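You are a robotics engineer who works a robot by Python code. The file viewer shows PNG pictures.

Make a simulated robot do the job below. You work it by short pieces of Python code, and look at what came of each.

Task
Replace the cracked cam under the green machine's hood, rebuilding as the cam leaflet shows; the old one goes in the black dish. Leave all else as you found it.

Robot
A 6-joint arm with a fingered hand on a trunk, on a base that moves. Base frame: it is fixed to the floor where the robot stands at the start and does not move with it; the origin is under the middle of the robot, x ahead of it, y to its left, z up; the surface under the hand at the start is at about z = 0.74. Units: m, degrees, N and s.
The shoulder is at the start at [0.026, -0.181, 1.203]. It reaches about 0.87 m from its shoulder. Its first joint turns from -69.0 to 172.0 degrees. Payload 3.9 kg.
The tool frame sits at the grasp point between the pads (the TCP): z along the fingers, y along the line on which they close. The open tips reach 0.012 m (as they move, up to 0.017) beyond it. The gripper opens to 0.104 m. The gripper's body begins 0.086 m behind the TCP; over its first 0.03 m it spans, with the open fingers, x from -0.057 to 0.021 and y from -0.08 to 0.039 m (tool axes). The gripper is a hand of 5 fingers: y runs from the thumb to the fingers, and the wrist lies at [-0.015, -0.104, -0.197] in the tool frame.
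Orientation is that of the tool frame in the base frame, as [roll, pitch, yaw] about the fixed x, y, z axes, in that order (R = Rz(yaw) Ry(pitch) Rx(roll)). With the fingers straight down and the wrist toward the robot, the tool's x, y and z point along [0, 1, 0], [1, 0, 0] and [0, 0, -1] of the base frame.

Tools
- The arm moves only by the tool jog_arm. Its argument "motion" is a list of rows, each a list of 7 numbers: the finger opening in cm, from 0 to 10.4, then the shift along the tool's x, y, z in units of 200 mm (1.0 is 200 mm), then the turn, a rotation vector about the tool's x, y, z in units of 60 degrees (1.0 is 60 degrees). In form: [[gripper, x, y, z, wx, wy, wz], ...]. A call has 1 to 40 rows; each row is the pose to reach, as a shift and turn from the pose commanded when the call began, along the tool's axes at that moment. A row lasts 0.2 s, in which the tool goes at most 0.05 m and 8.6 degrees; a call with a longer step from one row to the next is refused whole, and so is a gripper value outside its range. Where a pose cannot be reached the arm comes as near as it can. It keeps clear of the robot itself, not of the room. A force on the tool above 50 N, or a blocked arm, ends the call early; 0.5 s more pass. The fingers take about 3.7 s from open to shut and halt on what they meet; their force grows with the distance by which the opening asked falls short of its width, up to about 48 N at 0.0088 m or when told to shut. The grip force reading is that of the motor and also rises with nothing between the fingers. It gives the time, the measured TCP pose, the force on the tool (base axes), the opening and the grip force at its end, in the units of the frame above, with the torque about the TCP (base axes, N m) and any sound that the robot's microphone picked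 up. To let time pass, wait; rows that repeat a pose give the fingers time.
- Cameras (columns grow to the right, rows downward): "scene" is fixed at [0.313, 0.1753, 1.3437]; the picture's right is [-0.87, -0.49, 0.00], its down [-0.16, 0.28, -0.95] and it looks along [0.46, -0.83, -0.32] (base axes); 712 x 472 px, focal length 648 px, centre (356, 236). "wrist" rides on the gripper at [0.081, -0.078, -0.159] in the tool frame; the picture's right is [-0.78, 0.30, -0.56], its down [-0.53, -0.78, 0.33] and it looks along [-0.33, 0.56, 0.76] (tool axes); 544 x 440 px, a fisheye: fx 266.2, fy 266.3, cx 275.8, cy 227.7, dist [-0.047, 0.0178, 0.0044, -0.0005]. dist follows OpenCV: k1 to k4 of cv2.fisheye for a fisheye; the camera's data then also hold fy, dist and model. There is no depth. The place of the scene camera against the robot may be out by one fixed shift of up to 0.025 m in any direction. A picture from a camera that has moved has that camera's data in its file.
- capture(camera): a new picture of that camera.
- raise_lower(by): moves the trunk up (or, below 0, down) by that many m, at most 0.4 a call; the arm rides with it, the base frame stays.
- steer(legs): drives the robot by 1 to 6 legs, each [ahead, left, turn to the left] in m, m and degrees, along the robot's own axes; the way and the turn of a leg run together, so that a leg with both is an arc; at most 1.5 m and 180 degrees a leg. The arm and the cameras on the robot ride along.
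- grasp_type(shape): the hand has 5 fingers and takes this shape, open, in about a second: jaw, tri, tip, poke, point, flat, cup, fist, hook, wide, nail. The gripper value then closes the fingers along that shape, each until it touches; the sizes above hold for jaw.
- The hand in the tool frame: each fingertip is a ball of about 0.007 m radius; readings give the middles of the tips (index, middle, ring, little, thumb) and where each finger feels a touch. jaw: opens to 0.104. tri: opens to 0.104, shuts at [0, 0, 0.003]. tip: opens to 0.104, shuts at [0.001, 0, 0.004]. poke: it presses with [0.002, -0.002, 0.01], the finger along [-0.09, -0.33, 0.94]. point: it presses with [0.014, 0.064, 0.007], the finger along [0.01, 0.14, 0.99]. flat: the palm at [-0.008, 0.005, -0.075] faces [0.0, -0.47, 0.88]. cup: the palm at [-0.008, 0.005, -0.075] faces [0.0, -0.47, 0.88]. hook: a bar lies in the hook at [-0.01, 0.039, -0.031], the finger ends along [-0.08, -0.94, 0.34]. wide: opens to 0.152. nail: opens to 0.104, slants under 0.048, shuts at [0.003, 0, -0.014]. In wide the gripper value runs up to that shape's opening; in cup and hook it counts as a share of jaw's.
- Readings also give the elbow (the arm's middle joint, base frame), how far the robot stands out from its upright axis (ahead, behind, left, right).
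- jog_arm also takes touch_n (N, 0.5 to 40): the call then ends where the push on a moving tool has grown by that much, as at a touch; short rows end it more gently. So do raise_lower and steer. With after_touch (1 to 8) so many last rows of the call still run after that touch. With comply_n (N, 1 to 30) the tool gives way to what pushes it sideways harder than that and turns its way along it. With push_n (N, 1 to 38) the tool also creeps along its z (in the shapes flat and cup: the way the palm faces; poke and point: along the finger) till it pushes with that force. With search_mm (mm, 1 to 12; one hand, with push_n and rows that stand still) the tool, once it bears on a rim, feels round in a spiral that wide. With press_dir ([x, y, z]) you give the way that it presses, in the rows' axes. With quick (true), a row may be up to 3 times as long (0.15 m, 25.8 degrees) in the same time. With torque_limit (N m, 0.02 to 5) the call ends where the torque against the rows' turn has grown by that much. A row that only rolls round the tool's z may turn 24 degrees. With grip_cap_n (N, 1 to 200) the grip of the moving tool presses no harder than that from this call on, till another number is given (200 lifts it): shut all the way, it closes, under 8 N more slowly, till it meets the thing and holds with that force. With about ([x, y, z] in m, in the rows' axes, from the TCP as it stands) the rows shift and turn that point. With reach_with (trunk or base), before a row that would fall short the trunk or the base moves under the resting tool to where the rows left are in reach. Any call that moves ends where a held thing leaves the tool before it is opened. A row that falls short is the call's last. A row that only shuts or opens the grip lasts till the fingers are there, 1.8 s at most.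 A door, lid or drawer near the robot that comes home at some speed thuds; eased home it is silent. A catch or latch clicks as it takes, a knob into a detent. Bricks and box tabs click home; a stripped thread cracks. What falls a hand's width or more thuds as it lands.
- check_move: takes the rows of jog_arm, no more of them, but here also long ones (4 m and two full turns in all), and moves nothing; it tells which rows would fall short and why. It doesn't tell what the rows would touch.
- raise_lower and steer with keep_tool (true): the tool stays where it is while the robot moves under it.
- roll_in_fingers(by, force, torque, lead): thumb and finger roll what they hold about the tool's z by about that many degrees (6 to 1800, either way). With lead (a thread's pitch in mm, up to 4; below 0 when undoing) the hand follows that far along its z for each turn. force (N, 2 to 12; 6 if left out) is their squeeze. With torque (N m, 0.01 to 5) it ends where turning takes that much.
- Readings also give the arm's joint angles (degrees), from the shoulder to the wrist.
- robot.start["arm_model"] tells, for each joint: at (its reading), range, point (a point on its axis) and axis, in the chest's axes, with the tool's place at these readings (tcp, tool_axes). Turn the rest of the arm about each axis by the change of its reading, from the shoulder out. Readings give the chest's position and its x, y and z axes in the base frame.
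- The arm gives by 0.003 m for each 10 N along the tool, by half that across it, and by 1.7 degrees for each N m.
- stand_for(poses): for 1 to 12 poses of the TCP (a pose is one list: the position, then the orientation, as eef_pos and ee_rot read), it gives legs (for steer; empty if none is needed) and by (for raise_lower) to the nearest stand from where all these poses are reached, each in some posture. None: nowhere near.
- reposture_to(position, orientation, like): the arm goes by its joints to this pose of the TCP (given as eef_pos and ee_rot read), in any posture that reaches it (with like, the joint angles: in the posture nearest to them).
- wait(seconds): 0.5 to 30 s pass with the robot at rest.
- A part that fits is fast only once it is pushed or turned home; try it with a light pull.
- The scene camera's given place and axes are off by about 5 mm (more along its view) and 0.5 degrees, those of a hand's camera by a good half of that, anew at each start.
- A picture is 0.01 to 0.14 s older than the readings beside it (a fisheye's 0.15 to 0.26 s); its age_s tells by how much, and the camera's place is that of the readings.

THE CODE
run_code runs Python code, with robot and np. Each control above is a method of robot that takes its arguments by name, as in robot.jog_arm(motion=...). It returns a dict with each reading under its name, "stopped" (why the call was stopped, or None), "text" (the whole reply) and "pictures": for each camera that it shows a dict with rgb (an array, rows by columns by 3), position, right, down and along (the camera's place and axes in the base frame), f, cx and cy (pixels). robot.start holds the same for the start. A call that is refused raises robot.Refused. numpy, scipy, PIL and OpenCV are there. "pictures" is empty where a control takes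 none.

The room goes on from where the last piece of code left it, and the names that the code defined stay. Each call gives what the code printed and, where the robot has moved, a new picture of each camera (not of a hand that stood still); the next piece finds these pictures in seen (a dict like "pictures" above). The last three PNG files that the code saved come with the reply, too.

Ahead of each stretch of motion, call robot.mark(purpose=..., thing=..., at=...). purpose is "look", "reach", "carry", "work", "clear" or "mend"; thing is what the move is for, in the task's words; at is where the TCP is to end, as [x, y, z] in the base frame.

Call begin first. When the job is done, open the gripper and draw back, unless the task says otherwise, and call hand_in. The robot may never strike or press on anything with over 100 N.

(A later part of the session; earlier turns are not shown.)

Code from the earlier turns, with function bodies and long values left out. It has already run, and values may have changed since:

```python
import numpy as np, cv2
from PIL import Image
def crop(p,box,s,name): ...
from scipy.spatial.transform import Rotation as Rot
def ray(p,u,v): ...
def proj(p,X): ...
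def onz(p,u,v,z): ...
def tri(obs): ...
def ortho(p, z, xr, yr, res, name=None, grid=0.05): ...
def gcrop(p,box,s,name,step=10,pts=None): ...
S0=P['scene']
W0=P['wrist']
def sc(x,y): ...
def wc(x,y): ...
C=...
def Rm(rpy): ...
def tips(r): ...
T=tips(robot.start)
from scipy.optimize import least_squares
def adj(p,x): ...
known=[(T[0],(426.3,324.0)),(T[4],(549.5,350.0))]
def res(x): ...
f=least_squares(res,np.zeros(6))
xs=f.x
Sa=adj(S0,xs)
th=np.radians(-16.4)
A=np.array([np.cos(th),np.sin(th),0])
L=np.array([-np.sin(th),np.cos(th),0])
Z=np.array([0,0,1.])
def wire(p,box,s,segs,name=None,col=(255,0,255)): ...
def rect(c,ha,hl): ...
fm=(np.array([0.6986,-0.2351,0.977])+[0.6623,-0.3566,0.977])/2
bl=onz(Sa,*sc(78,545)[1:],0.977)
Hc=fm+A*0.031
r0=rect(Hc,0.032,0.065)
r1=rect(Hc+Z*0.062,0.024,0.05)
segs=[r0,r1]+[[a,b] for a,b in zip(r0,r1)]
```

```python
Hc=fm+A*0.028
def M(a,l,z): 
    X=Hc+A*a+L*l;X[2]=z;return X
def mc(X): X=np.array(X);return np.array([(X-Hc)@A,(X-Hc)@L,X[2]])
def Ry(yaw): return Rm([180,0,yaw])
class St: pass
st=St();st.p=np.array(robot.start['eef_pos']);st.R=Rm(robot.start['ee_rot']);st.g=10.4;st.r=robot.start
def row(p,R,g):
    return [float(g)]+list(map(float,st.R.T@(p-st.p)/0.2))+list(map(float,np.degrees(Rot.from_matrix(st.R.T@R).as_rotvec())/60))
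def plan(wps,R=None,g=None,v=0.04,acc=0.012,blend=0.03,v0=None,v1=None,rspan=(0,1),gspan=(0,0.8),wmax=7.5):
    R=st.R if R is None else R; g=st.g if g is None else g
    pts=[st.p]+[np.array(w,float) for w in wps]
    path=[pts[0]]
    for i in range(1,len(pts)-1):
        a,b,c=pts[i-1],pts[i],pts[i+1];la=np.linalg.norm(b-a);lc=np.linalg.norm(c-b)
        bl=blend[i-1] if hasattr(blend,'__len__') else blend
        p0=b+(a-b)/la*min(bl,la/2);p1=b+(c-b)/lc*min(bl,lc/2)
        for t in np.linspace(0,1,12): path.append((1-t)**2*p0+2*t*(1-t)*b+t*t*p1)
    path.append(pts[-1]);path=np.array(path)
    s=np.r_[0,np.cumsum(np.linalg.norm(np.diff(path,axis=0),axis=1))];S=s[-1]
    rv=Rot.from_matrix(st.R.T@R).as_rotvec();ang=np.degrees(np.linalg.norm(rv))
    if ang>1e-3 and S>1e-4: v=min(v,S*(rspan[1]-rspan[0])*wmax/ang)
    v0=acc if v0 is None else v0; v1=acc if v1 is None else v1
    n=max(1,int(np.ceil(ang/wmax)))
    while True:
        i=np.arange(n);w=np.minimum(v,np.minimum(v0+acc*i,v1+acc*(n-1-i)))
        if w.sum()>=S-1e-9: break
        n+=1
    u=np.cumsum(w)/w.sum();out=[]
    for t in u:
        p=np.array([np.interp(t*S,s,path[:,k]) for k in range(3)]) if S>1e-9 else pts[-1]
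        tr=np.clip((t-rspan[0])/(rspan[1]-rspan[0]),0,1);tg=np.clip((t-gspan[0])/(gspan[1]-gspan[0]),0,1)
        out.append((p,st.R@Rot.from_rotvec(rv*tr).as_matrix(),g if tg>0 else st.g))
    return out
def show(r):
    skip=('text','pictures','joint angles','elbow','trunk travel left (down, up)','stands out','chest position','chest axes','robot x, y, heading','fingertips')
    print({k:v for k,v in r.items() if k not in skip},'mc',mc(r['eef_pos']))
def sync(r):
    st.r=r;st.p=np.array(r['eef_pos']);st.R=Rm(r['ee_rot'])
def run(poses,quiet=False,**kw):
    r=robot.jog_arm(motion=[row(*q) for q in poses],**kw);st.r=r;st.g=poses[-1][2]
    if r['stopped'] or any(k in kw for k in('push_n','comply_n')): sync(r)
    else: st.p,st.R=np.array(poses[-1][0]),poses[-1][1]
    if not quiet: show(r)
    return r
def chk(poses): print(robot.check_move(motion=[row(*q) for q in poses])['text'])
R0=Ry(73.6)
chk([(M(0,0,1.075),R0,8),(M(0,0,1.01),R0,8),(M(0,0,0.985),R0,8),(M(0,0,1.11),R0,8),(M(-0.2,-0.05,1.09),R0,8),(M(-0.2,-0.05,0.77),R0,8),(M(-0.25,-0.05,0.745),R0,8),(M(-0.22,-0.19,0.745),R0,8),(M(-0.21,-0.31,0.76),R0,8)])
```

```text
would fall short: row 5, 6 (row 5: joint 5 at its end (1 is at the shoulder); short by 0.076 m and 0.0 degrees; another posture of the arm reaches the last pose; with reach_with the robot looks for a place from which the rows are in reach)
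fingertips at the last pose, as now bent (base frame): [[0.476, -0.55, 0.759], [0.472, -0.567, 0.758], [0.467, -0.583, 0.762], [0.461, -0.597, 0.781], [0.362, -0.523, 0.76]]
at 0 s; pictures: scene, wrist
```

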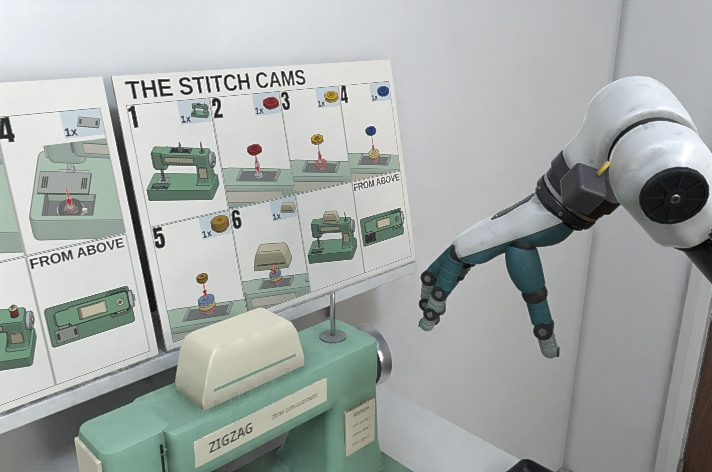

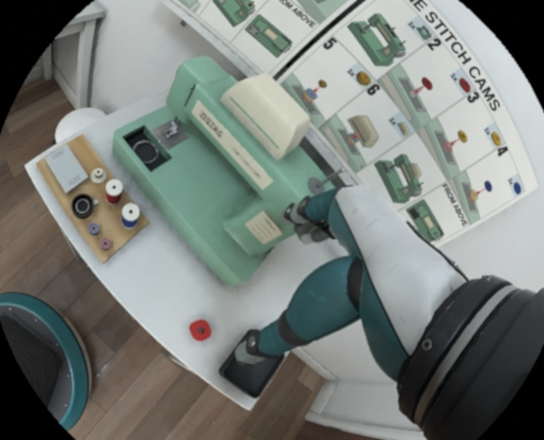

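```python
am=robot.start['arm_model']
def fk(q,r=None,links=False):
    r=r or st.r
    Rr=np.eye(3);t=np.zeros(3);J=[]
    for i in range(7):
        ax=np.array(am['axis'][i]);pt=np.array(am['point'][i])
        J.append(Rr@pt+t)
        if np.linalg.norm(ax)<.5: continue
        Ri=Rot.from_rotvec(ax/np.linalg.norm(ax)*np.radians(q[i]-am['at'][i])).as_matrix()
        t=t+Rr@(pt-Ri@pt);Rr=Rr@Ri
    Cx=np.array(r['chest axes']).T;cp=np.array(r['chest position'])
    p=cp+Cx@(Rr@np.array(am['tcp'])+t);R=Cx@Rr@np.array(am['tool_axes']).T
    if links: return p,R,np.array([cp+Cx@j for j in J])
    return p,R
print(fk(robot.start['joint angles']))
def ik(p,R,q0=None,r=None):
    q0=np.array(q0 if q0 is not None else st.r['joint angles'],float)
    def e(q):
        a,b=fk(q,r);return np.r_[(a-p)*10,Rot.from_matrix(b@R.T).as_rotvec(),q[2]*0.01]
    f=least_squares(e,q0);return f.x,np.linalg.norm(f.fun)
q=None
for w in[(-.1,0,1.075),(0,0,1.075),(0,0,1.01),(0,0,.985),(0,0,1.09),(-.1,0,1.09),(-.15,-.03,1.05),(-.2,-.05,1.0),(-.2,-.05,.9),(-.2,-.05,.77),(-.25,-.05,.745),(-.22,-.19,.745),(-.21,-.31,.76)]:
    q,e=ik(M(*w),R0,q);print(w,q.round(0),round(e,4),fk(q,links=True)[2][3])
```

```text
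(array([ 0.4612, -0.3613,  1.0686]), array([[-0.0003,  1.    ,  0.0006],
       [ 1.    ,  0.0003, -0.0036],
       [-0.0036,  0.0006, -1.    ]]))
(-0.1, 0, 1.075) [  58.    3.   -0.   89.   -7. -108.   10.] 0.0 [ 0.3144 -0.198   1.0375]
(0, 0, 1.075) [ 73.   5.   0.  55.  -6. -89.  11.] 0.0 [ 0.3463 -0.2105  1.1164]
(0, 0, 1.01) [ 66.   5.   0.  57.  -5. -83.  12.] 0.0 [ 0.3326 -0.211   1.0763]
(0, 0, 0.985) [ 63.   5.   0.  57.  -5. -81.  12.] 0.0 [ 0.327  -0.2109  1.0636]
(0, 0, 1.09) [ 75.   5.   0.  54.  -6. -90.  10.] 0.0 [ 0.3491 -0.2103  1.1271]
(-0.1, 0, 1.09) [  60.    3.    0.   89.   -8. -109.   10.] 0.0 [ 0.3202 -0.1978  1.0479]
(-0.15, -0.03, 1.05) [  49.    7.    0.  105.   -4. -114.   11.] 0.0 [ 0.2813 -0.2199  0.993 ]
(-0.2, -0.05, 1.0) [  35.   10.   -0.  118.    0. -114.   14.] 0.0 [ 0.224  -0.2399  0.9422]
(-0.2, -0.05, 0.9) [ 22.   9.   0. 115.  -1. -98.  16.] 0.0 [ 0.1586 -0.2355  0.903 ]
(-0.2, -0.05, 0.77) [ 12.   7.   0. 101.  -3. -74.  18.] 0.0 [ 0.1037 -0.2232  0.8827]
(-0.25, -0.05, 0.745) [  3.   5.   0. 107.  -6. -71.  18.] 0.0 [ 0.0517 -0.2109  0.8732]
(-0.22, -0.19, 0.745) [ -3.  34.  -0. 102.  19. -60.  27.] 0.0 [ 0.0284 -0.3689  0.9288]
(-0.21, -0.31, 0.76) [-10.  56.  -0.  93.  39. -44.  27.] 0.0 [ 0.0133 -0.457   1.0178]
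at 0 s; pictures: none, as the robot has not moved
```

```python
ps=plan([M(0,0.003,1.066)],R=R0,g=7.8,gspan=(0,1))
c=robot.check_move(motion=[row(*q) for q in ps]);print(c['text'],len(ps))
if 'would fall short' not in c['text']:
    robot.mark(purpose='reach',thing='hood',at=list(M(0,0.003,1.008)))
    r=run(ps);print(r['text'])
```

```text
every row is in reach
fingertips at the last pose, as now bent (base frame): [[0.766, -0.311, 1.066], [0.762, -0.327, 1.065], [0.757, -0.343, 1.069], [0.751, -0.357, 1.088], [0.652, -0.283, 1.067]] 9
{'stopped': None, 'time': 3.0, 'eef_pos': [0.7083, -0.2986, 1.0686], 'ee_rot': [179.9, -0.3, 73.6], 'contact_force': [0.8, 0.0, -0.9], 'torque': [-0.03, 0.01, -0.02], 'gripper_width': 0.0775, 'gripper_force': 0.0, 'shape': 'jaw', "joints allow a turn about the tool's z of": [50.0, -50.0]} mc [-0.0005  0.0052  1.0686]
time: 3.0
eef_pos: [0.7083, -0.2986, 1.0686]
ee_rot: [179.9, -0.3, 73.6]
contact_force: [0.8, 0.0, -0.9]
torque: [-0.03, 0.01, -0.02]
gripper_width: 0.0775
gripper_force: 0.0
shape: jaw
fingertips: [[0.0053, 0.0457, 0.0037], [-0.0105, 0.0454, 0.0036], [-0.0267, 0.0455, 0.0002], [-0.0424, 0.0481, -0.0141], [0.0004, -0.047, 0.0024]]
joint angles: [72.0, 4.4, 0.0, 56.9, -6.0, -89.0, 11.1]
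elbow: [0.3435, -0.2073, 1.1105]
joints allow a turn about the tool's z of: [50.0, -50.0]
trunk travel left (down, up): [-0.308, 0.149]
robot x, y, heading: [-0.0028, -0.0007, 0.1]
stands out: [0.777, 0.284, 0.284, 0.366]
chest position: [-0.0114, -0.0029, 1.2051]
chest axes: [[0.9981, 0.0002, -0.062], [0.0, 1.0, 0.0023], [0.062, -0.0023, 0.9981]]
at 3 s; pictures: scene, wrist
```

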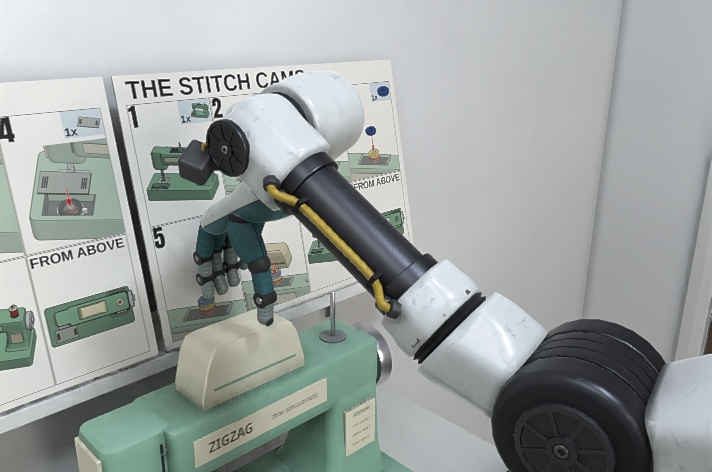

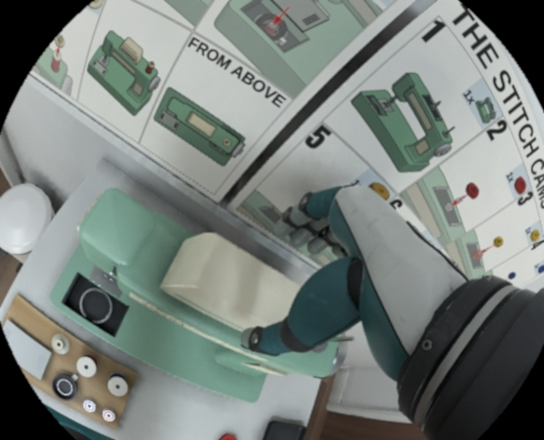

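```python
sync(r)
W1=seen['wrist'];S1=adj(seen['scene'],xs);r1_=r
r0=rect(Hc,0.0285,0.064);r1=rect(Hc+Z*0.058,0.021,0.047)
segs=[r0,r1]+[[a,b] for a,b in zip(r0,r1)]
wire(W1,(130,190,360,390),5,segs,'a.png')
gcrop(S1,(170,240,300,350),8,'b.png',pts=tips(r))
def orthoM(p,z,ar,lr,res,name=None,grid=0.01,pts=None):
    as_=np.arange(ar[1],ar[0],-res);ls=np.arange(lr[1],lr[0],-res)
    X,Y=np.meshgrid(as_,ls,indexing='ij')
    W=Hc+X.reshape(-1,1)*A+Y.reshape(-1,1)*L;W[:,2]=z
    uv=proj(p,W).astype(np.float32)
    im=np.ascontiguousarray(cv2.remap(p['rgb'],uv[:,0].reshape(X.shape),uv[:,1].reshape(X.shape),cv2.INTER_CUBIC))
    if grid:
        ov=im.copy()
        for gx in np.arange(np.ceil(ar[0]/grid)*grid,ar[1],grid):
            k=int(round((ar[1]-gx)/res));cv2.line(ov,(0,k),(im.shape[1],k),(255,255,255),1)
            for j in(im,ov):cv2.putText(j,'%d'%round(gx*1000),(2,k-2),0,0.45,(255,0,255),1)
        for gy in np.arange(np.ceil(lr[0]/grid)*grid,lr[1],grid):
            k=int(round((lr[1]-gy)/res));cv2.line(ov,(k,0),(k,im.shape[0]),(255,255,255),1)
            for j in(im,ov):cv2.putText(j,'%d'%round(gy*1000),(k+2,12),0,0.45,(255,0,255),1)
        im=cv2.addWeighted(im,0.7,ov,0.3,0)
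    if pts is not None:
        for a,l in pts: cv2.circle(im,(int(round((lr[1]-l)/res)),int(round((ar[1]-a)/res))),2,(255,0,255),-1)
    if name: Image.fromarray(im).save(name)
    return im
orthoM(W1,0.74,(-0.32,0.1),(-0.42,0.32),0.0006,'c.png',grid=0.05)
for k,a,b in[('spoolB',(130.7,211.5),(117.5,384.5)),('spoolR',(114,187),(85.7,366.5)),('bob',(105.5,243.7),(108,414.5)),('trayBR',(149,221),(136,396.5))]:
    X,e=tri([(W0,*a),(W1,*b)]);print(k,mc(X),e)
```

```text
spoolB [-0.1736  0.0475  0.7893] [0.0007, 0.0007]
spoolR [-0.1713  0.1034  0.7926] [0.0013, 0.0013]
bob [-0.2406  0.0408  0.7582] [0.0017, 0.0017]
trayBR [-0.1705  0.0128  0.8146] [0.006, 0.006]
at 3 s; pictures: a.png, b.png, c.png
```

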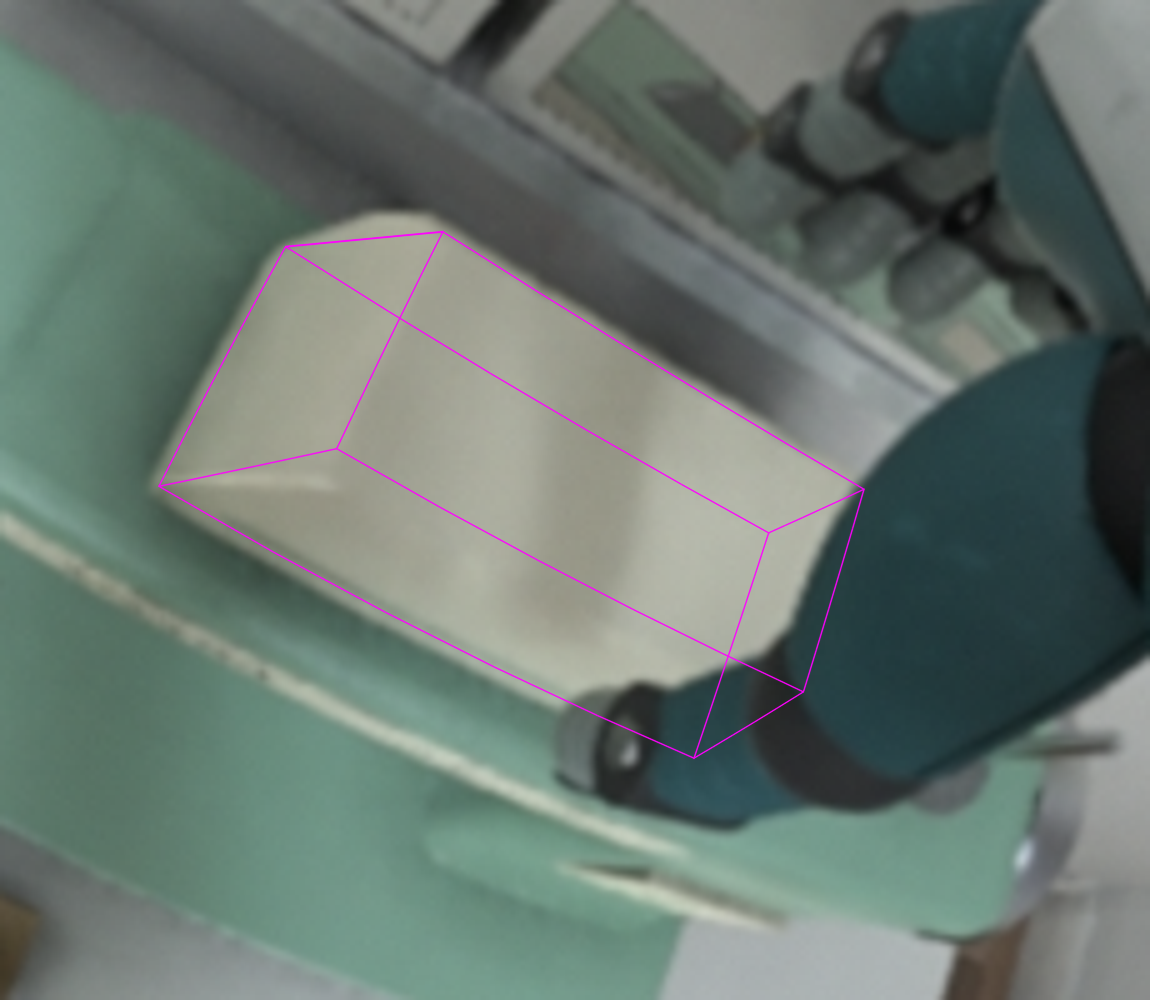

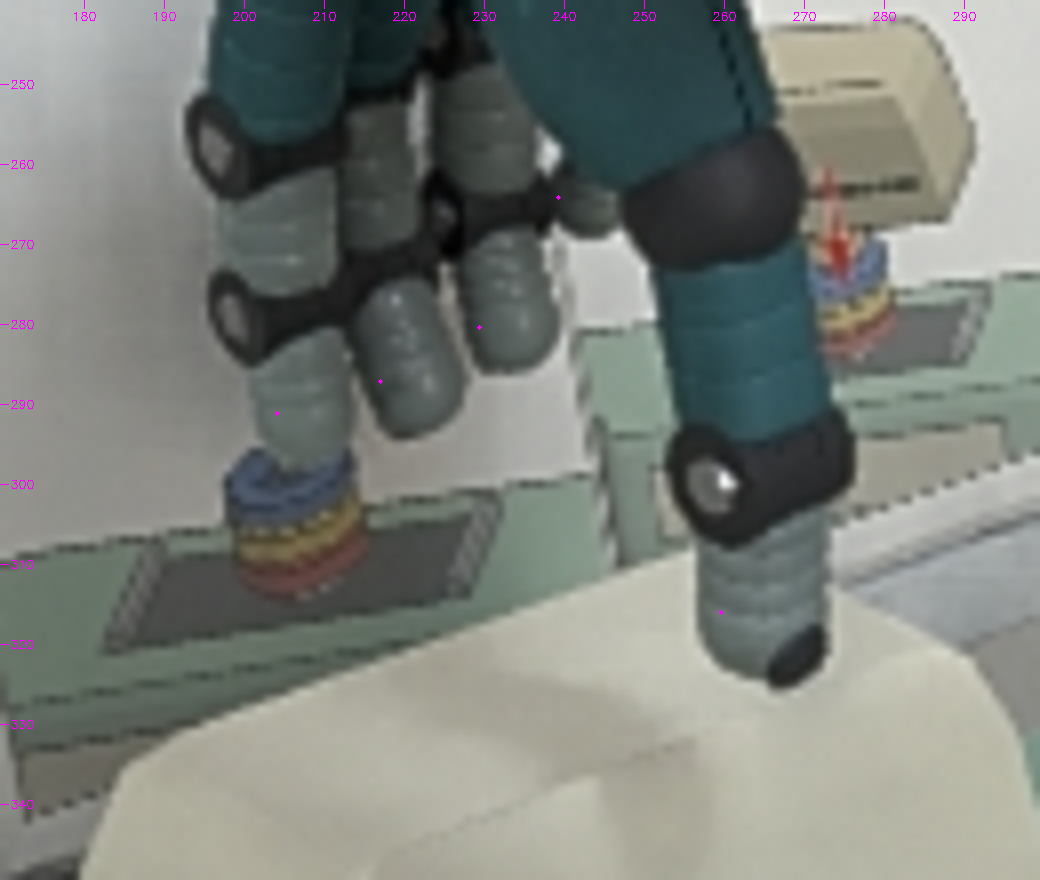

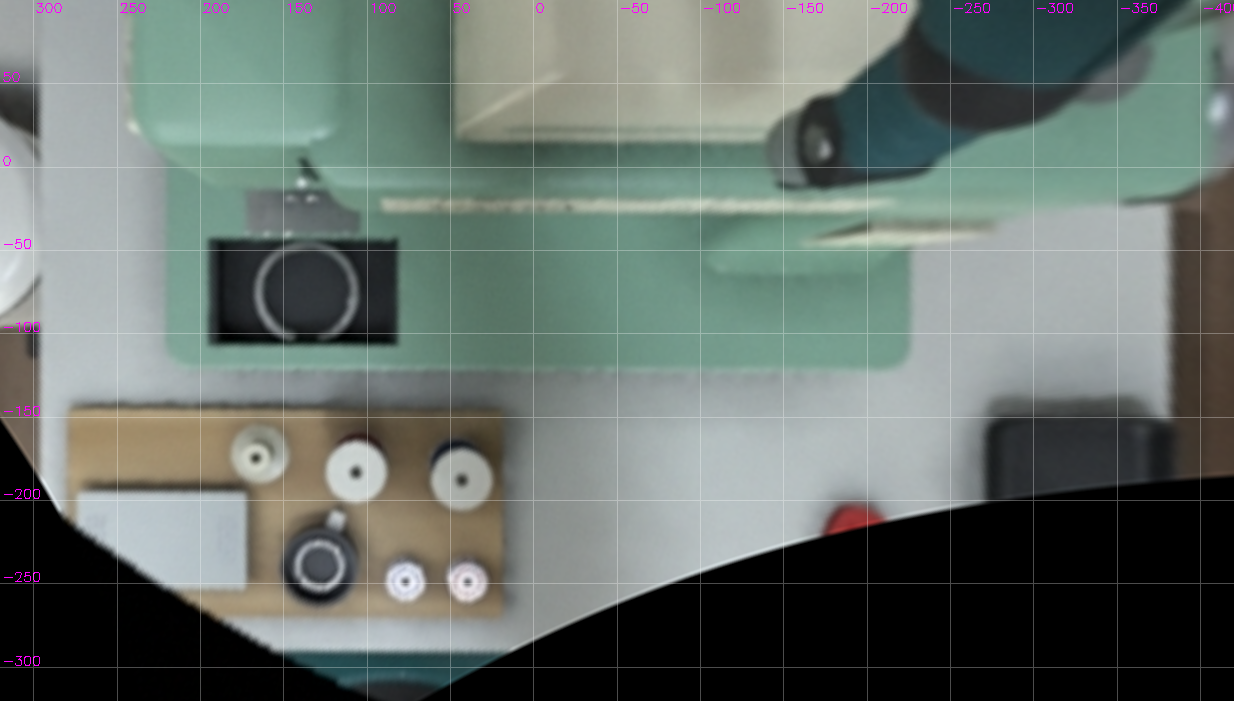

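```python
def hold(g,n=1): return [(st.p.copy(),st.R.copy(),g)]*n
r=run(plan([M(0.0005,0.005,1.005)],R=R0,v=0.02),touch_n=5)
if not r['stopped']:
    r=run(hold(3.5,3),grip_cap_n=18);print(r['text'])
```

```text
{'stopped': None, 'time': 6.0, 'eef_pos': [0.7087, -0.3007, 1.0047], 'ee_rot': [-179.5, 0.0, 73.6], 'contact_force': [-0.3, 0.3, -0.1], 'torque': [-0.01, -0.02, 0.0], 'gripper_width': 0.0775, 'gripper_force': 0.1, 'shape': 'jaw', "joints allow a turn about the tool's z of": [50.0, -50.0]} mc [0.0005 0.0033 1.0047]
{'stopped': None, 'time': 7.5, 'eef_pos': [0.7085, -0.3007, 1.0048], 'ee_rot': [-179.5, 0.0, 73.7], 'contact_force': [-0.5, 1.5, -0.5], 'mean force': [-0.51, 0.73, -0.06], 'torque': [0.04, -0.04, 0.15], 'gripper_width': 0.0484, 'gripper_force': 17.9, 'shape': 'jaw', 'touch': [[0.007, 0.0264, 0.0048], [-0.0111, 0.0274, 0.004], [-0.0286, 0.0261, 0.0003], [-0.042, 0.0259, -0.0125], [0.0002, -0.0293, 0.003]], "joints allow a turn about the tool's z of": [50.0, -50.0]} mc [0.0003 0.0033 1.0048]
time: 7.5
eef_pos: [0.7085, -0.3007, 1.0048]
ee_rot: [-179.5, 0.0, 73.7]
contact_force: [-0.5, 1.5, -0.5]
mean force: [-0.51, 0.73, -0.06]
torque: [0.04, -0.04, 0.15]
gripper_width: 0.0484
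gripper_force: 17.9
shape: jaw
fingertips: [[0.0065, 0.0322, 0.0036], [-0.0107, 0.0322, 0.0041], [-0.0278, 0.0315, -0.0001], [-0.0421, 0.031, -0.0124], [0.0003, -0.0336, 0.0038]]
touch: [[0.007, 0.0264, 0.0048], [-0.0111, 0.0274, 0.004], [-0.0286, 0.0261, 0.0003], [-0.042, 0.0259, -0.0125], [0.0002, -0.0293, 0.003]]
joint angles: [65.7, 4.6, 0.0, 57.2, -5.6, -83.6, 11.7]
elbow: [0.3308, -0.204, 1.0758]
joints allow a turn about the tool's z of: [50.0, -50.0]
trunk travel left (down, up): [-0.308, 0.149]
robot x, y, heading: [-0.0028, -0.0007, 0.1]
stands out: [0.771, 0.284, 0.284, 0.367]
chest position: [-0.0116, -0.0025, 1.2051]
chest axes: [[0.9981, 0.0002, -0.0618], [-0.0001, 1.0, 0.002], [0.0618, -0.002, 0.9981]]
at 8 s; pictures: scene, wrist
```

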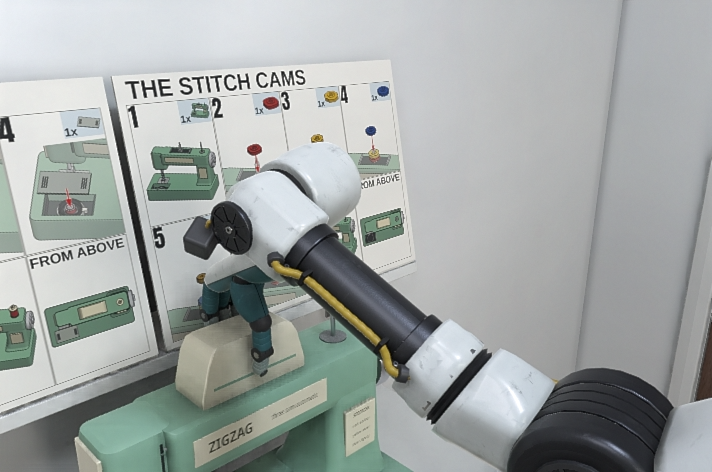

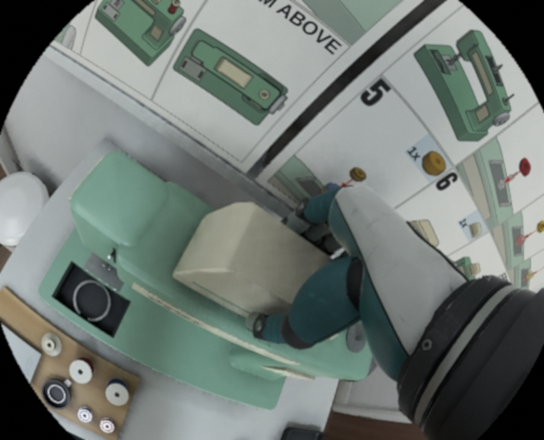

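```python
hood_grasp=dict(r);hood_cmd=(st.p.copy(),st.R.copy());Wh=seen['wrist'];Sh=seen['scene']
robot.mark(purpose='carry',thing='hood',at=list(M(-0.08,-0.295,0.768)))
r=run(plan([st.p+Z*0.072],v=0.014,acc=0.003,v0=0.002,v1=0.008));print(r['fingertips'])
```

```text
{'stopped': None, 'time': 9.6, 'eef_pos': [0.7108, -0.3013, 1.0768], 'ee_rot': [-179.9, 0.3, 73.5], 'contact_force': [0.3, 0.3, -0.4], 'torque': [-0.01, 0.02, 0.04], 'gripper_width': 0.0475, 'gripper_force': 18.1, 'shape': 'jaw', 'touch': [[0.006, 0.0274, 0.004], [-0.011, 0.0262, 0.0047], [-0.0263, 0.0259, 0.0001], [-0.0425, 0.0251, -0.0115], [-0.0008, -0.0293, 0.0023]], "joints allow a turn about the tool's z of": [50.0, -50.0], 'heard': 'pop'} mc [0.0027 0.0033 1.0768]
[[0.0065, 0.0322, 0.0036], [-0.0107, 0.0313, 0.0037], [-0.0285, 0.031, 0.0], [-0.0412, 0.0299, -0.0114], [0.0003, -0.0336, 0.0038]]
at 10 s; pictures: scene, wrist
```

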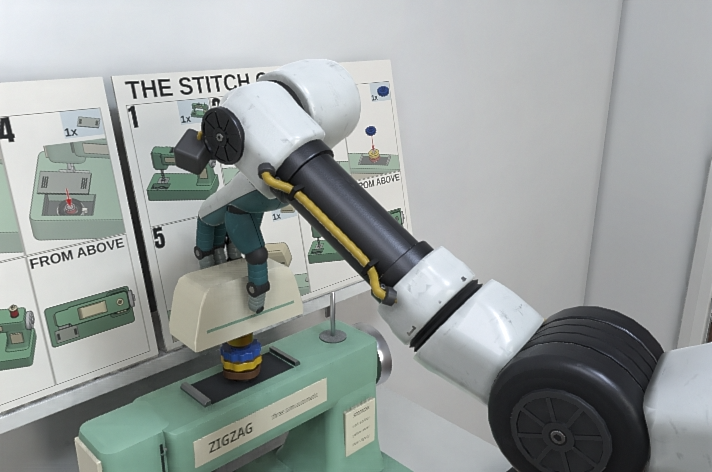

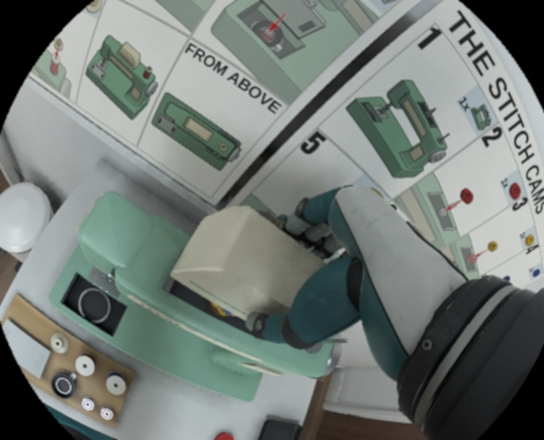

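```python
Wh2=seen['wrist'];Sh2=seen['scene'];hood_up=dict(r)
def go(wps,force=False,kw={},**k):
    ps=plan(wps,**k);c=robot.check_move(motion=[row(*q) for q in ps])
    if 'would fall short' in c['text'] and not force:
        print(c['text'],len(ps));return None
    return run(ps,**kw)
r=go([M(-0.11,-0.02,1.075),M(-0.11,-0.295,1.03),M(-0.08,-0.295,0.82)],R=R0,blend=[0.06,0.1])
```

```text
{'stopped': None, 'time': 13.9, 'eef_pos': [0.5468, -0.5655, 0.8215], 'ee_rot': [-179.9, 0.3, 73.5], 'contact_force': [-0.2, -0.1, -0.6], 'torque': [-0.01, -0.02, 0.01], 'gripper_width': 0.0475, 'gripper_force': 17.7, 'shape': 'jaw', 'touch': [[0.0058, 0.027, 0.004], [-0.0107, 0.0257, 0.0036], [-0.0276, 0.0258, -0.0002], [-0.0427, 0.0249, -0.0122], [0.0009, -0.0281, 0.0027]], "joints allow a turn about the tool's z of": [90.0, -40.0]} mc [-0.0801 -0.2964  0.8215]
at 14 s; pictures: scene, wrist
```

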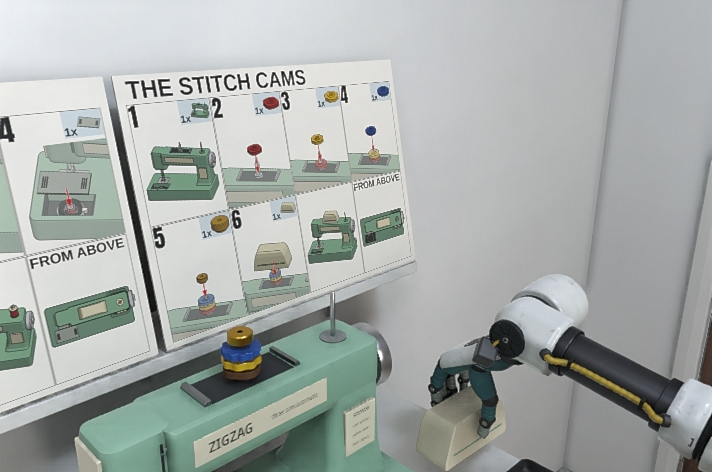

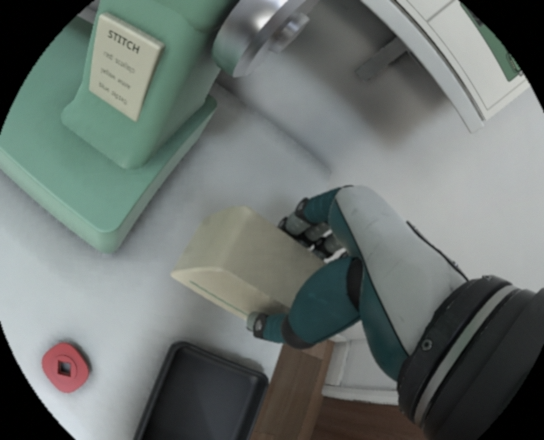

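```python
W2=seen['wrist'];S2=seen['scene']
orthoM(W2,0.74,(-0.3,0.15),(-0.45,-0.1),0.0004,'a.png',grid=0.05)
gcrop(S2,(175,315,305,415),9,'b.png')
orthoM(W2,0.75,(-0.26,-0.18),(-0.23,-0.15),0.0001,'c.png')
X,e=tri([(W0,200.5,329.7),(W2,64.5,368.5)]);print(mc(X),e)
```

```text
[-0.2191 -0.1907  0.7479] [0.0006, 0.0006]
at 14 s; pictures: a.png, b.png, c.png
```

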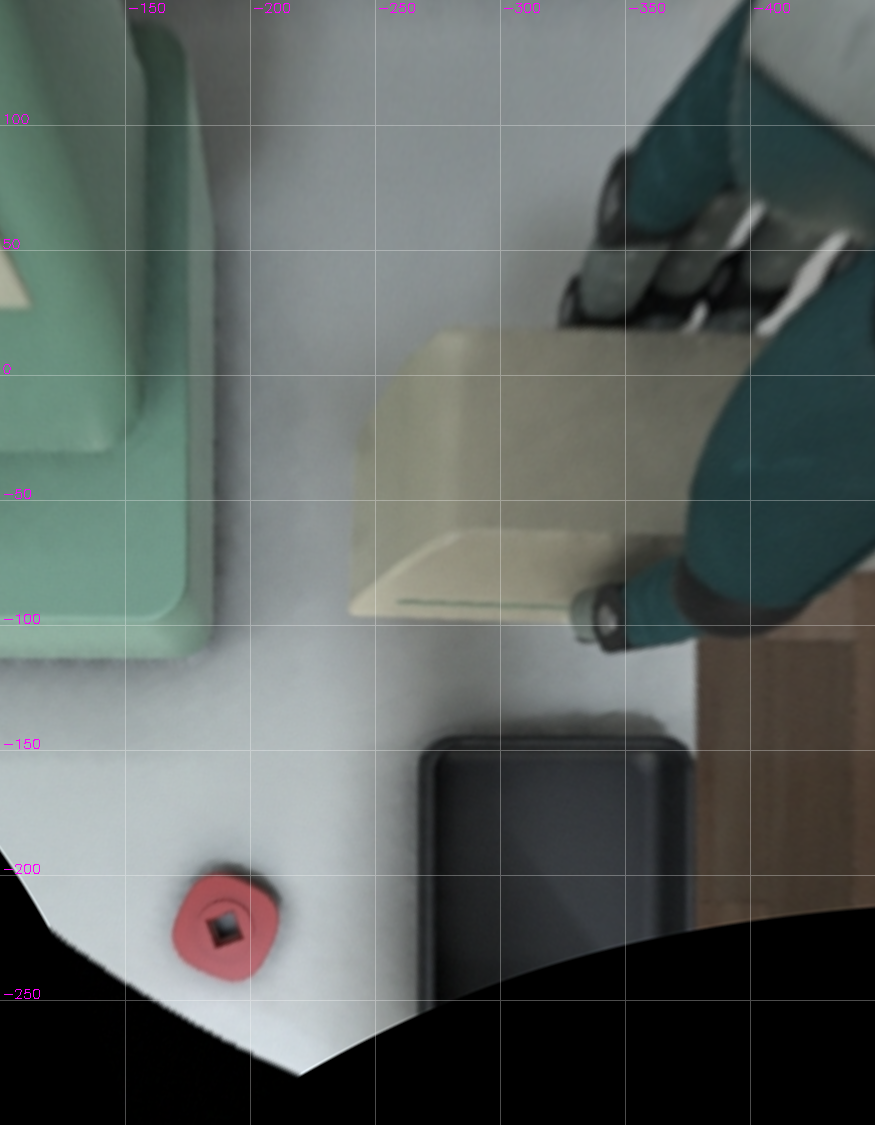

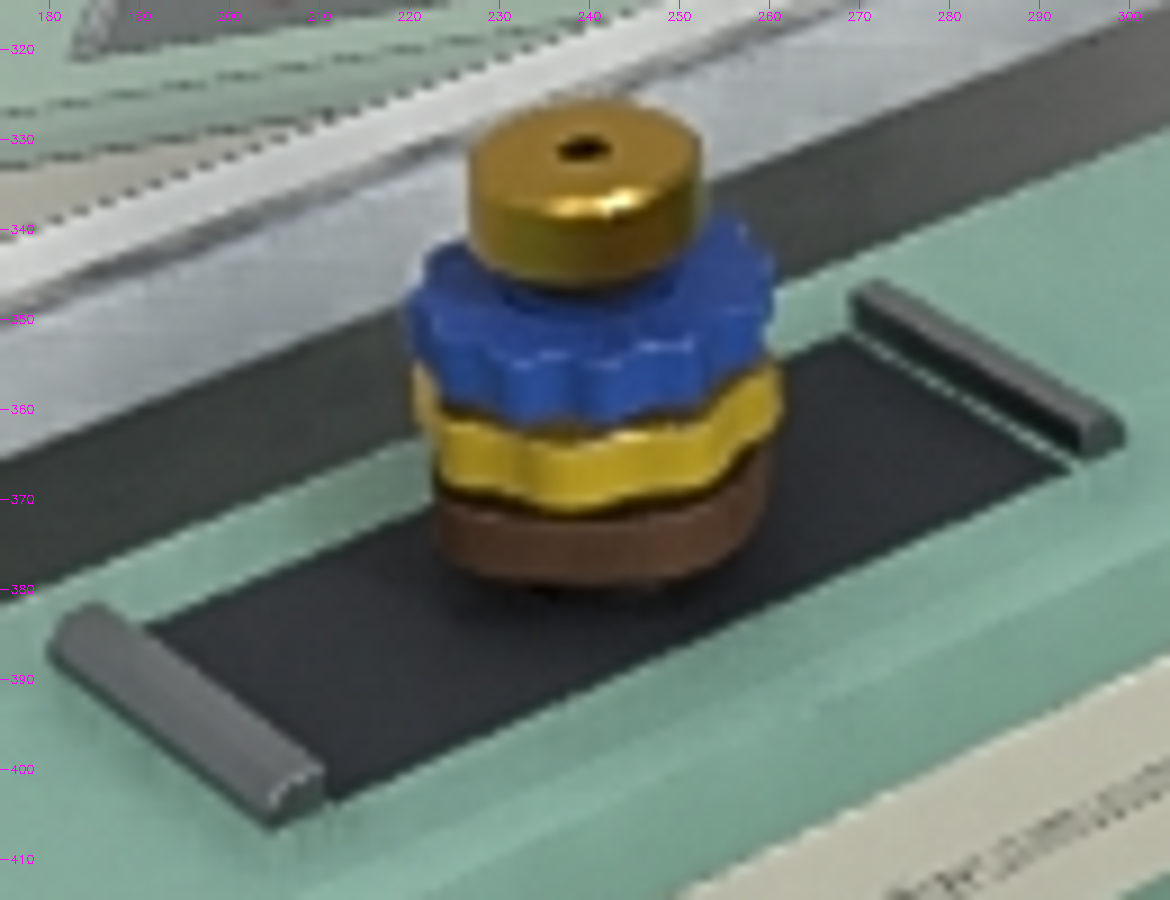

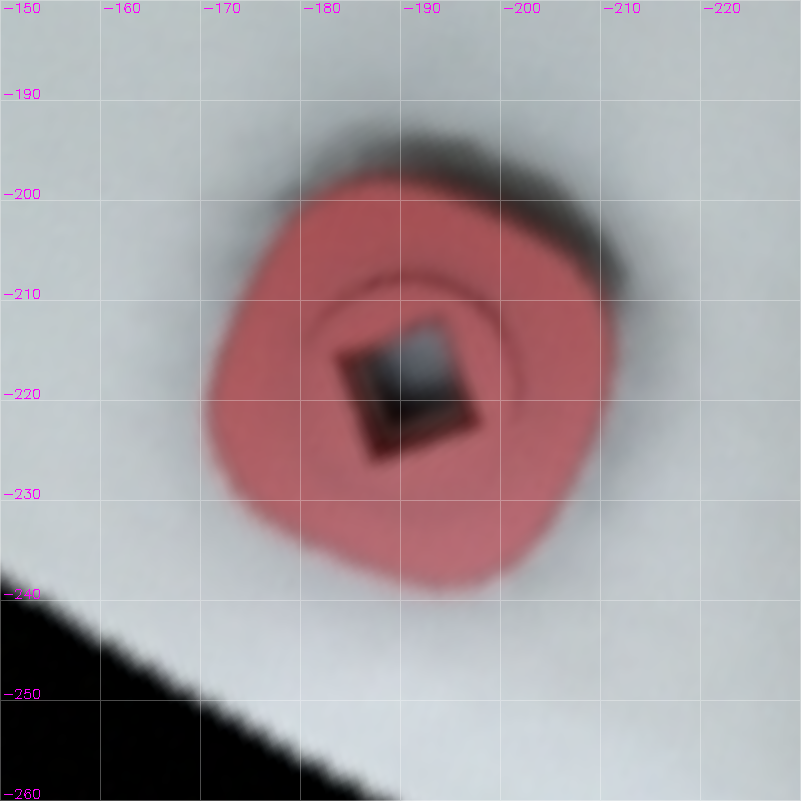

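```python
r=run(plan([M(-0.078,-0.285,0.785)],v=0.02))
r=run(plan([M(-0.078,-0.285,0.758)],v=0.003,acc=0.003),touch_n=2.5)
```

```text
{'stopped': None, 'time': 14.9, 'eef_pos': [0.5518, -0.5574, 0.7876], 'ee_rot': [-179.9, 0.3, 73.6], 'contact_force': [0.7, 0.0, -1.1], 'torque': [-0.02, 0.01, -0.01], 'gripper_width': 0.0475, 'gripper_force': 18.2, 'shape': 'jaw', 'touch': [[0.0056, 0.0272, 0.004], [-0.011, 0.0264, 0.0038], [-0.0277, 0.0261, -0.0002], [-0.0425, 0.0254, -0.0126], [0.0003, -0.0289, 0.0035]], "joints allow a turn about the tool's z of": [80.0, -30.0]} mc [-0.0776 -0.2872  0.7876]
{'stopped': "stopped in row 6: the force on the tool changed by as much as was asked; the commanded pose now lies on the row's line, as far along as the tool got", 'time': 16.6, 'eef_pos': [0.551, -0.5585, 0.7746], 'ee_rot': [-180.0, 0.3, 73.5], 'contact_force': [0.5, -0.1, -0.1], 'torque': [0.0, -0.01, -0.02], 'gripper_width': 0.0479, 'gripper_force': 18.1, 'shape': 'jaw', 'touch': [[0.0066, 0.0267, 0.0043], [-0.0115, 0.0262, 0.004], [-0.027, 0.026, 0.0], [-0.0416, 0.0256, -0.0113], [-0.0003, -0.0291, 0.0026]], "joints allow a turn about the tool's z of": [80.0, -30.0], 'stopped in row 6': "the force on the tool changed by as much as was asked; the commanded pose now lies on the row's line, as far along as the tool got"} mc [-0.078  -0.2885  0.7746]
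at 17 s; pictures: scene, wrist
```

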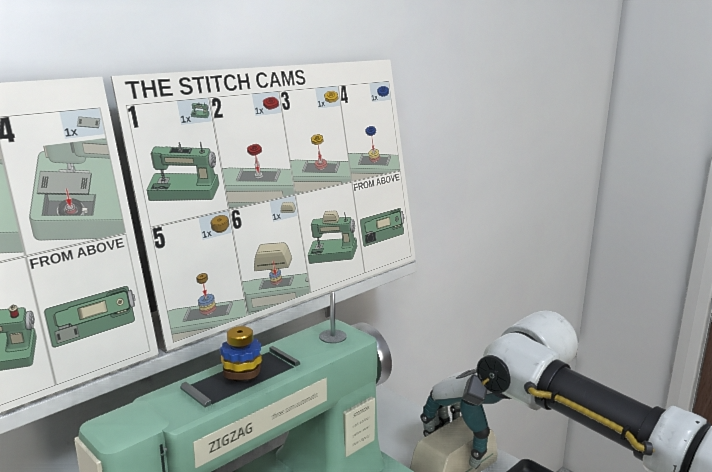

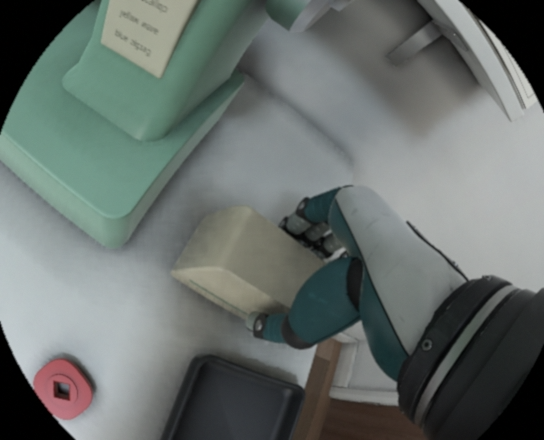

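```python
W3=seen['wrist'];S3=seen['scene']
print(st.r['text'])
def hoodsegs(r):
    Ra=Rm(r['ee_rot'])@Rm(hood_grasp['ee_rot']).T
    return [[np.array(r['eef_pos'])+Ra@(np.array(x)-hood_grasp['eef_pos']) for x in s] for s in segs]
wire(adj(Sh2,xs),(160,240,320,370),6,hoodsegs(hood_up),'a.png')
ims=[wire(w,(160,195,290,335),4,hoodsegs(rr)) for w,rr in((Wh,hood_grasp),(Wh2,hood_up),(W3,st.r))]
Image.fromarray(np.hstack(ims)).save('b.png')
```

```text
time: 16.6
eef_pos: [0.551, -0.5585, 0.7746]
ee_rot: [-180.0, 0.3, 73.5]
contact_force: [0.5, -0.1, -0.1]
torque: [0.0, -0.01, -0.02]
gripper_width: 0.0479
gripper_force: 18.1
shape: jaw
fingertips: [[0.0065, 0.0322, 0.0036], [-0.0107, 0.0313, 0.0037], [-0.0277, 0.0302, 0.0003], [-0.0419, 0.0296, -0.0132], [0.0003, -0.0336, 0.0038]]
touch: [[0.0066, 0.0267, 0.0043], [-0.0115, 0.0262, 0.004], [-0.027, 0.026, 0.0], [-0.0416, 0.0256, -0.0113], [-0.0003, -0.0291, 0.0026]]
joint angles: [31.2, 36.3, 0.0, 61.3, 31.2, -56.8, -0.1]
elbow: [0.1774, -0.3764, 0.9785]
joints allow a turn about the tool's z of: [80.0, -30.0]
trunk travel left (down, up): [-0.308, 0.149]
robot x, y, heading: [-0.0028, -0.0007, 0.1]
stands out: [0.614, 0.284, 0.284, 0.624]
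chest position: [-0.0116, -0.0045, 1.2046]
chest axes: [[0.9981, 0.0003, -0.061], [-0.0001, 1.0, 0.0039], [0.061, -0.0039, 0.9981]]
stopped in row 6: the force on the tool changed by as much as was asked; the commanded pose now lies on the row's line, as far along as the tool got
at 17 s; pictures: a.png, b.png
```

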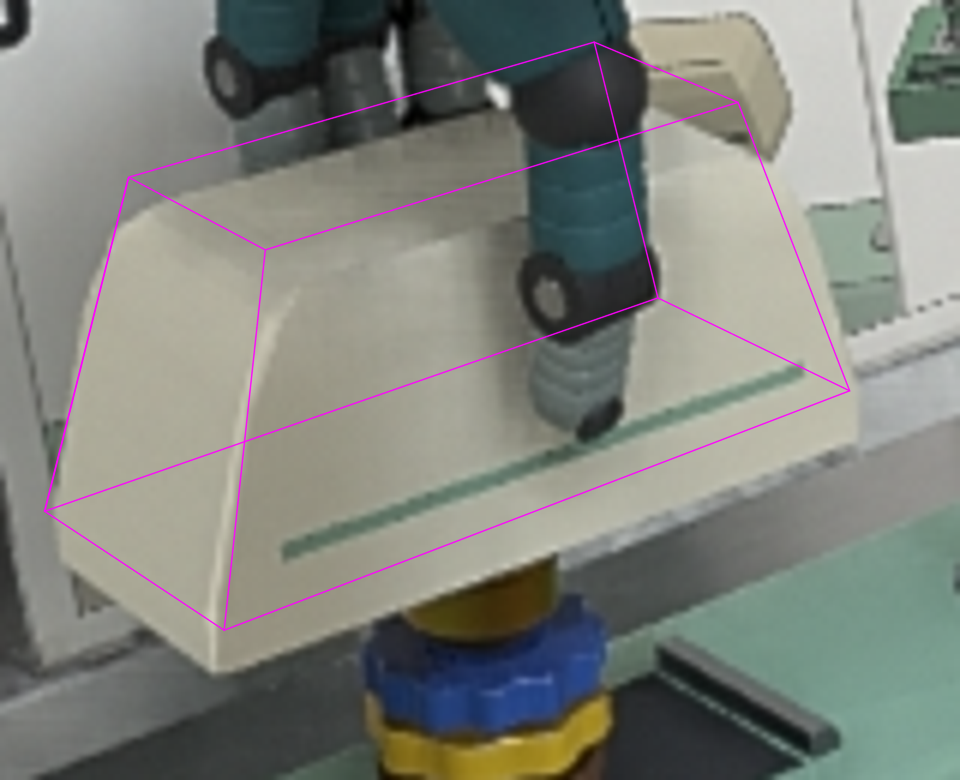

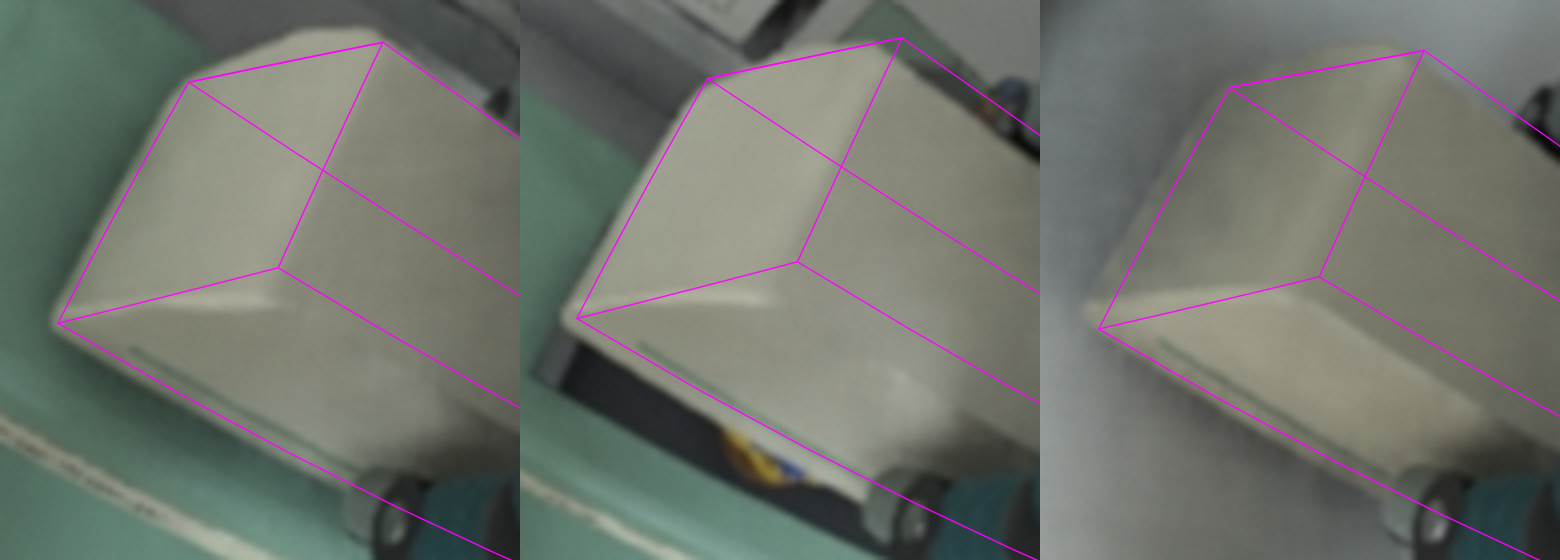

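```python
hood_place=dict(st.r)
robot.mark(purpose='clear',thing='hood',at=list(M(-0.09,-0.285,0.86)))
r=run(hold(7.2,1),quiet=True)
W4=robot.capture(camera='wrist')['pictures']['wrist']
r=run(plan([st.p+Z*0.05,M(-0.09,-0.285,0.87)],v=0.03))
r=robot.grasp_type(shape='tip');st.r=r;st.g=10.4;print(r['text'])
```

```text
{'stopped': None, 'time': 19.3, 'eef_pos': [0.5395, -0.5516, 0.871], 'ee_rot': [-180.0, 0.3, 73.5], 'contact_force': [0.2, 0.3, 0.1], 'torque': [-0.01, -0.01, -0.03], 'gripper_width': 0.0716, 'gripper_force': 0.0, 'shape': 'jaw', "joints allow a turn about the tool's z of": [100.0, -50.0]} mc [-0.091  -0.2851  0.871 ]
time: 20.2
eef_pos: [0.5396, -0.5519, 0.8712]
ee_rot: [-180.0, 0.3, 73.5]
contact_force: [-0.5, 0.0, -0.4]
torque: [0.01, 0.02, 0.0]
gripper_width: 0.0919
gripper_force: 0.1
shape: tip
fingertips: [[0.0005, 0.0575, 0.002], [-0.0086, -0.0036, -0.0434], [-0.0252, -0.0072, -0.0527], [-0.0376, -0.0084, -0.0567], [-0.0008, -0.059, 0.0017]]
joint angles: [28.3, 44.0, 0.0, 79.2, 35.2, -70.4, 8.6]
elbow: [0.1511, -0.4114, 0.9981]
trunk travel left (down, up): [-0.308, 0.149]
robot x, y, heading: [-0.0028, -0.0007, 0.1]
stands out: [0.605, 0.284, 0.284, 0.618]
chest position: [-0.012, -0.0045, 1.2047]
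chest axes: [[0.9982, 0.0002, -0.0607], [0.0, 1.0, 0.0039], [0.0607, -0.0039, 0.9981]]
at 20 s; pictures: scene, wrist
```

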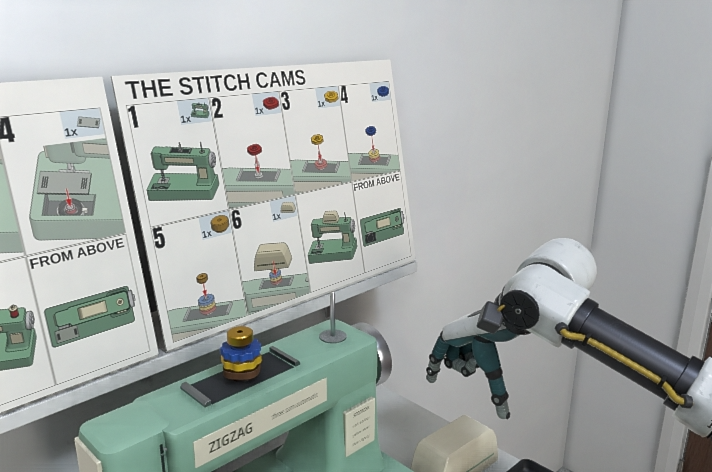

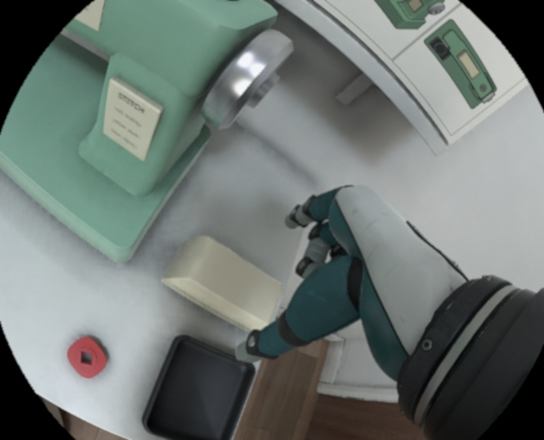

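```python
W5=seen['wrist'];S5=seen['scene'];r5=dict(st.r)
robot.mark(purpose='reach',thing='brass nut',at=list(M(0,0,1.024)))
r=go([M(-0.10,-0.275,1.05),M(-0.06,-0.05,1.075),M(0,0,1.052)],R=R0,g=4.4,blend=[0.1,0.05])
```

```text
{'stopped': None, 'time': 24.6, 'eef_pos': [0.7073, -0.3047, 1.0538], 'ee_rot': [180.0, -0.2, 73.6], 'contact_force': [-0.6, -0.3, 0.2], 'torque': [-0.02, 0.0, 0.0], 'gripper_width': 0.0436, 'gripper_force': 0.1, 'shape': 'tip', "joints allow a turn about the tool's z of": [50.0, -50.0]} mc [ 0.0003 -0.0009  1.0538]
at 25 s; pictures: scene, wrist
```

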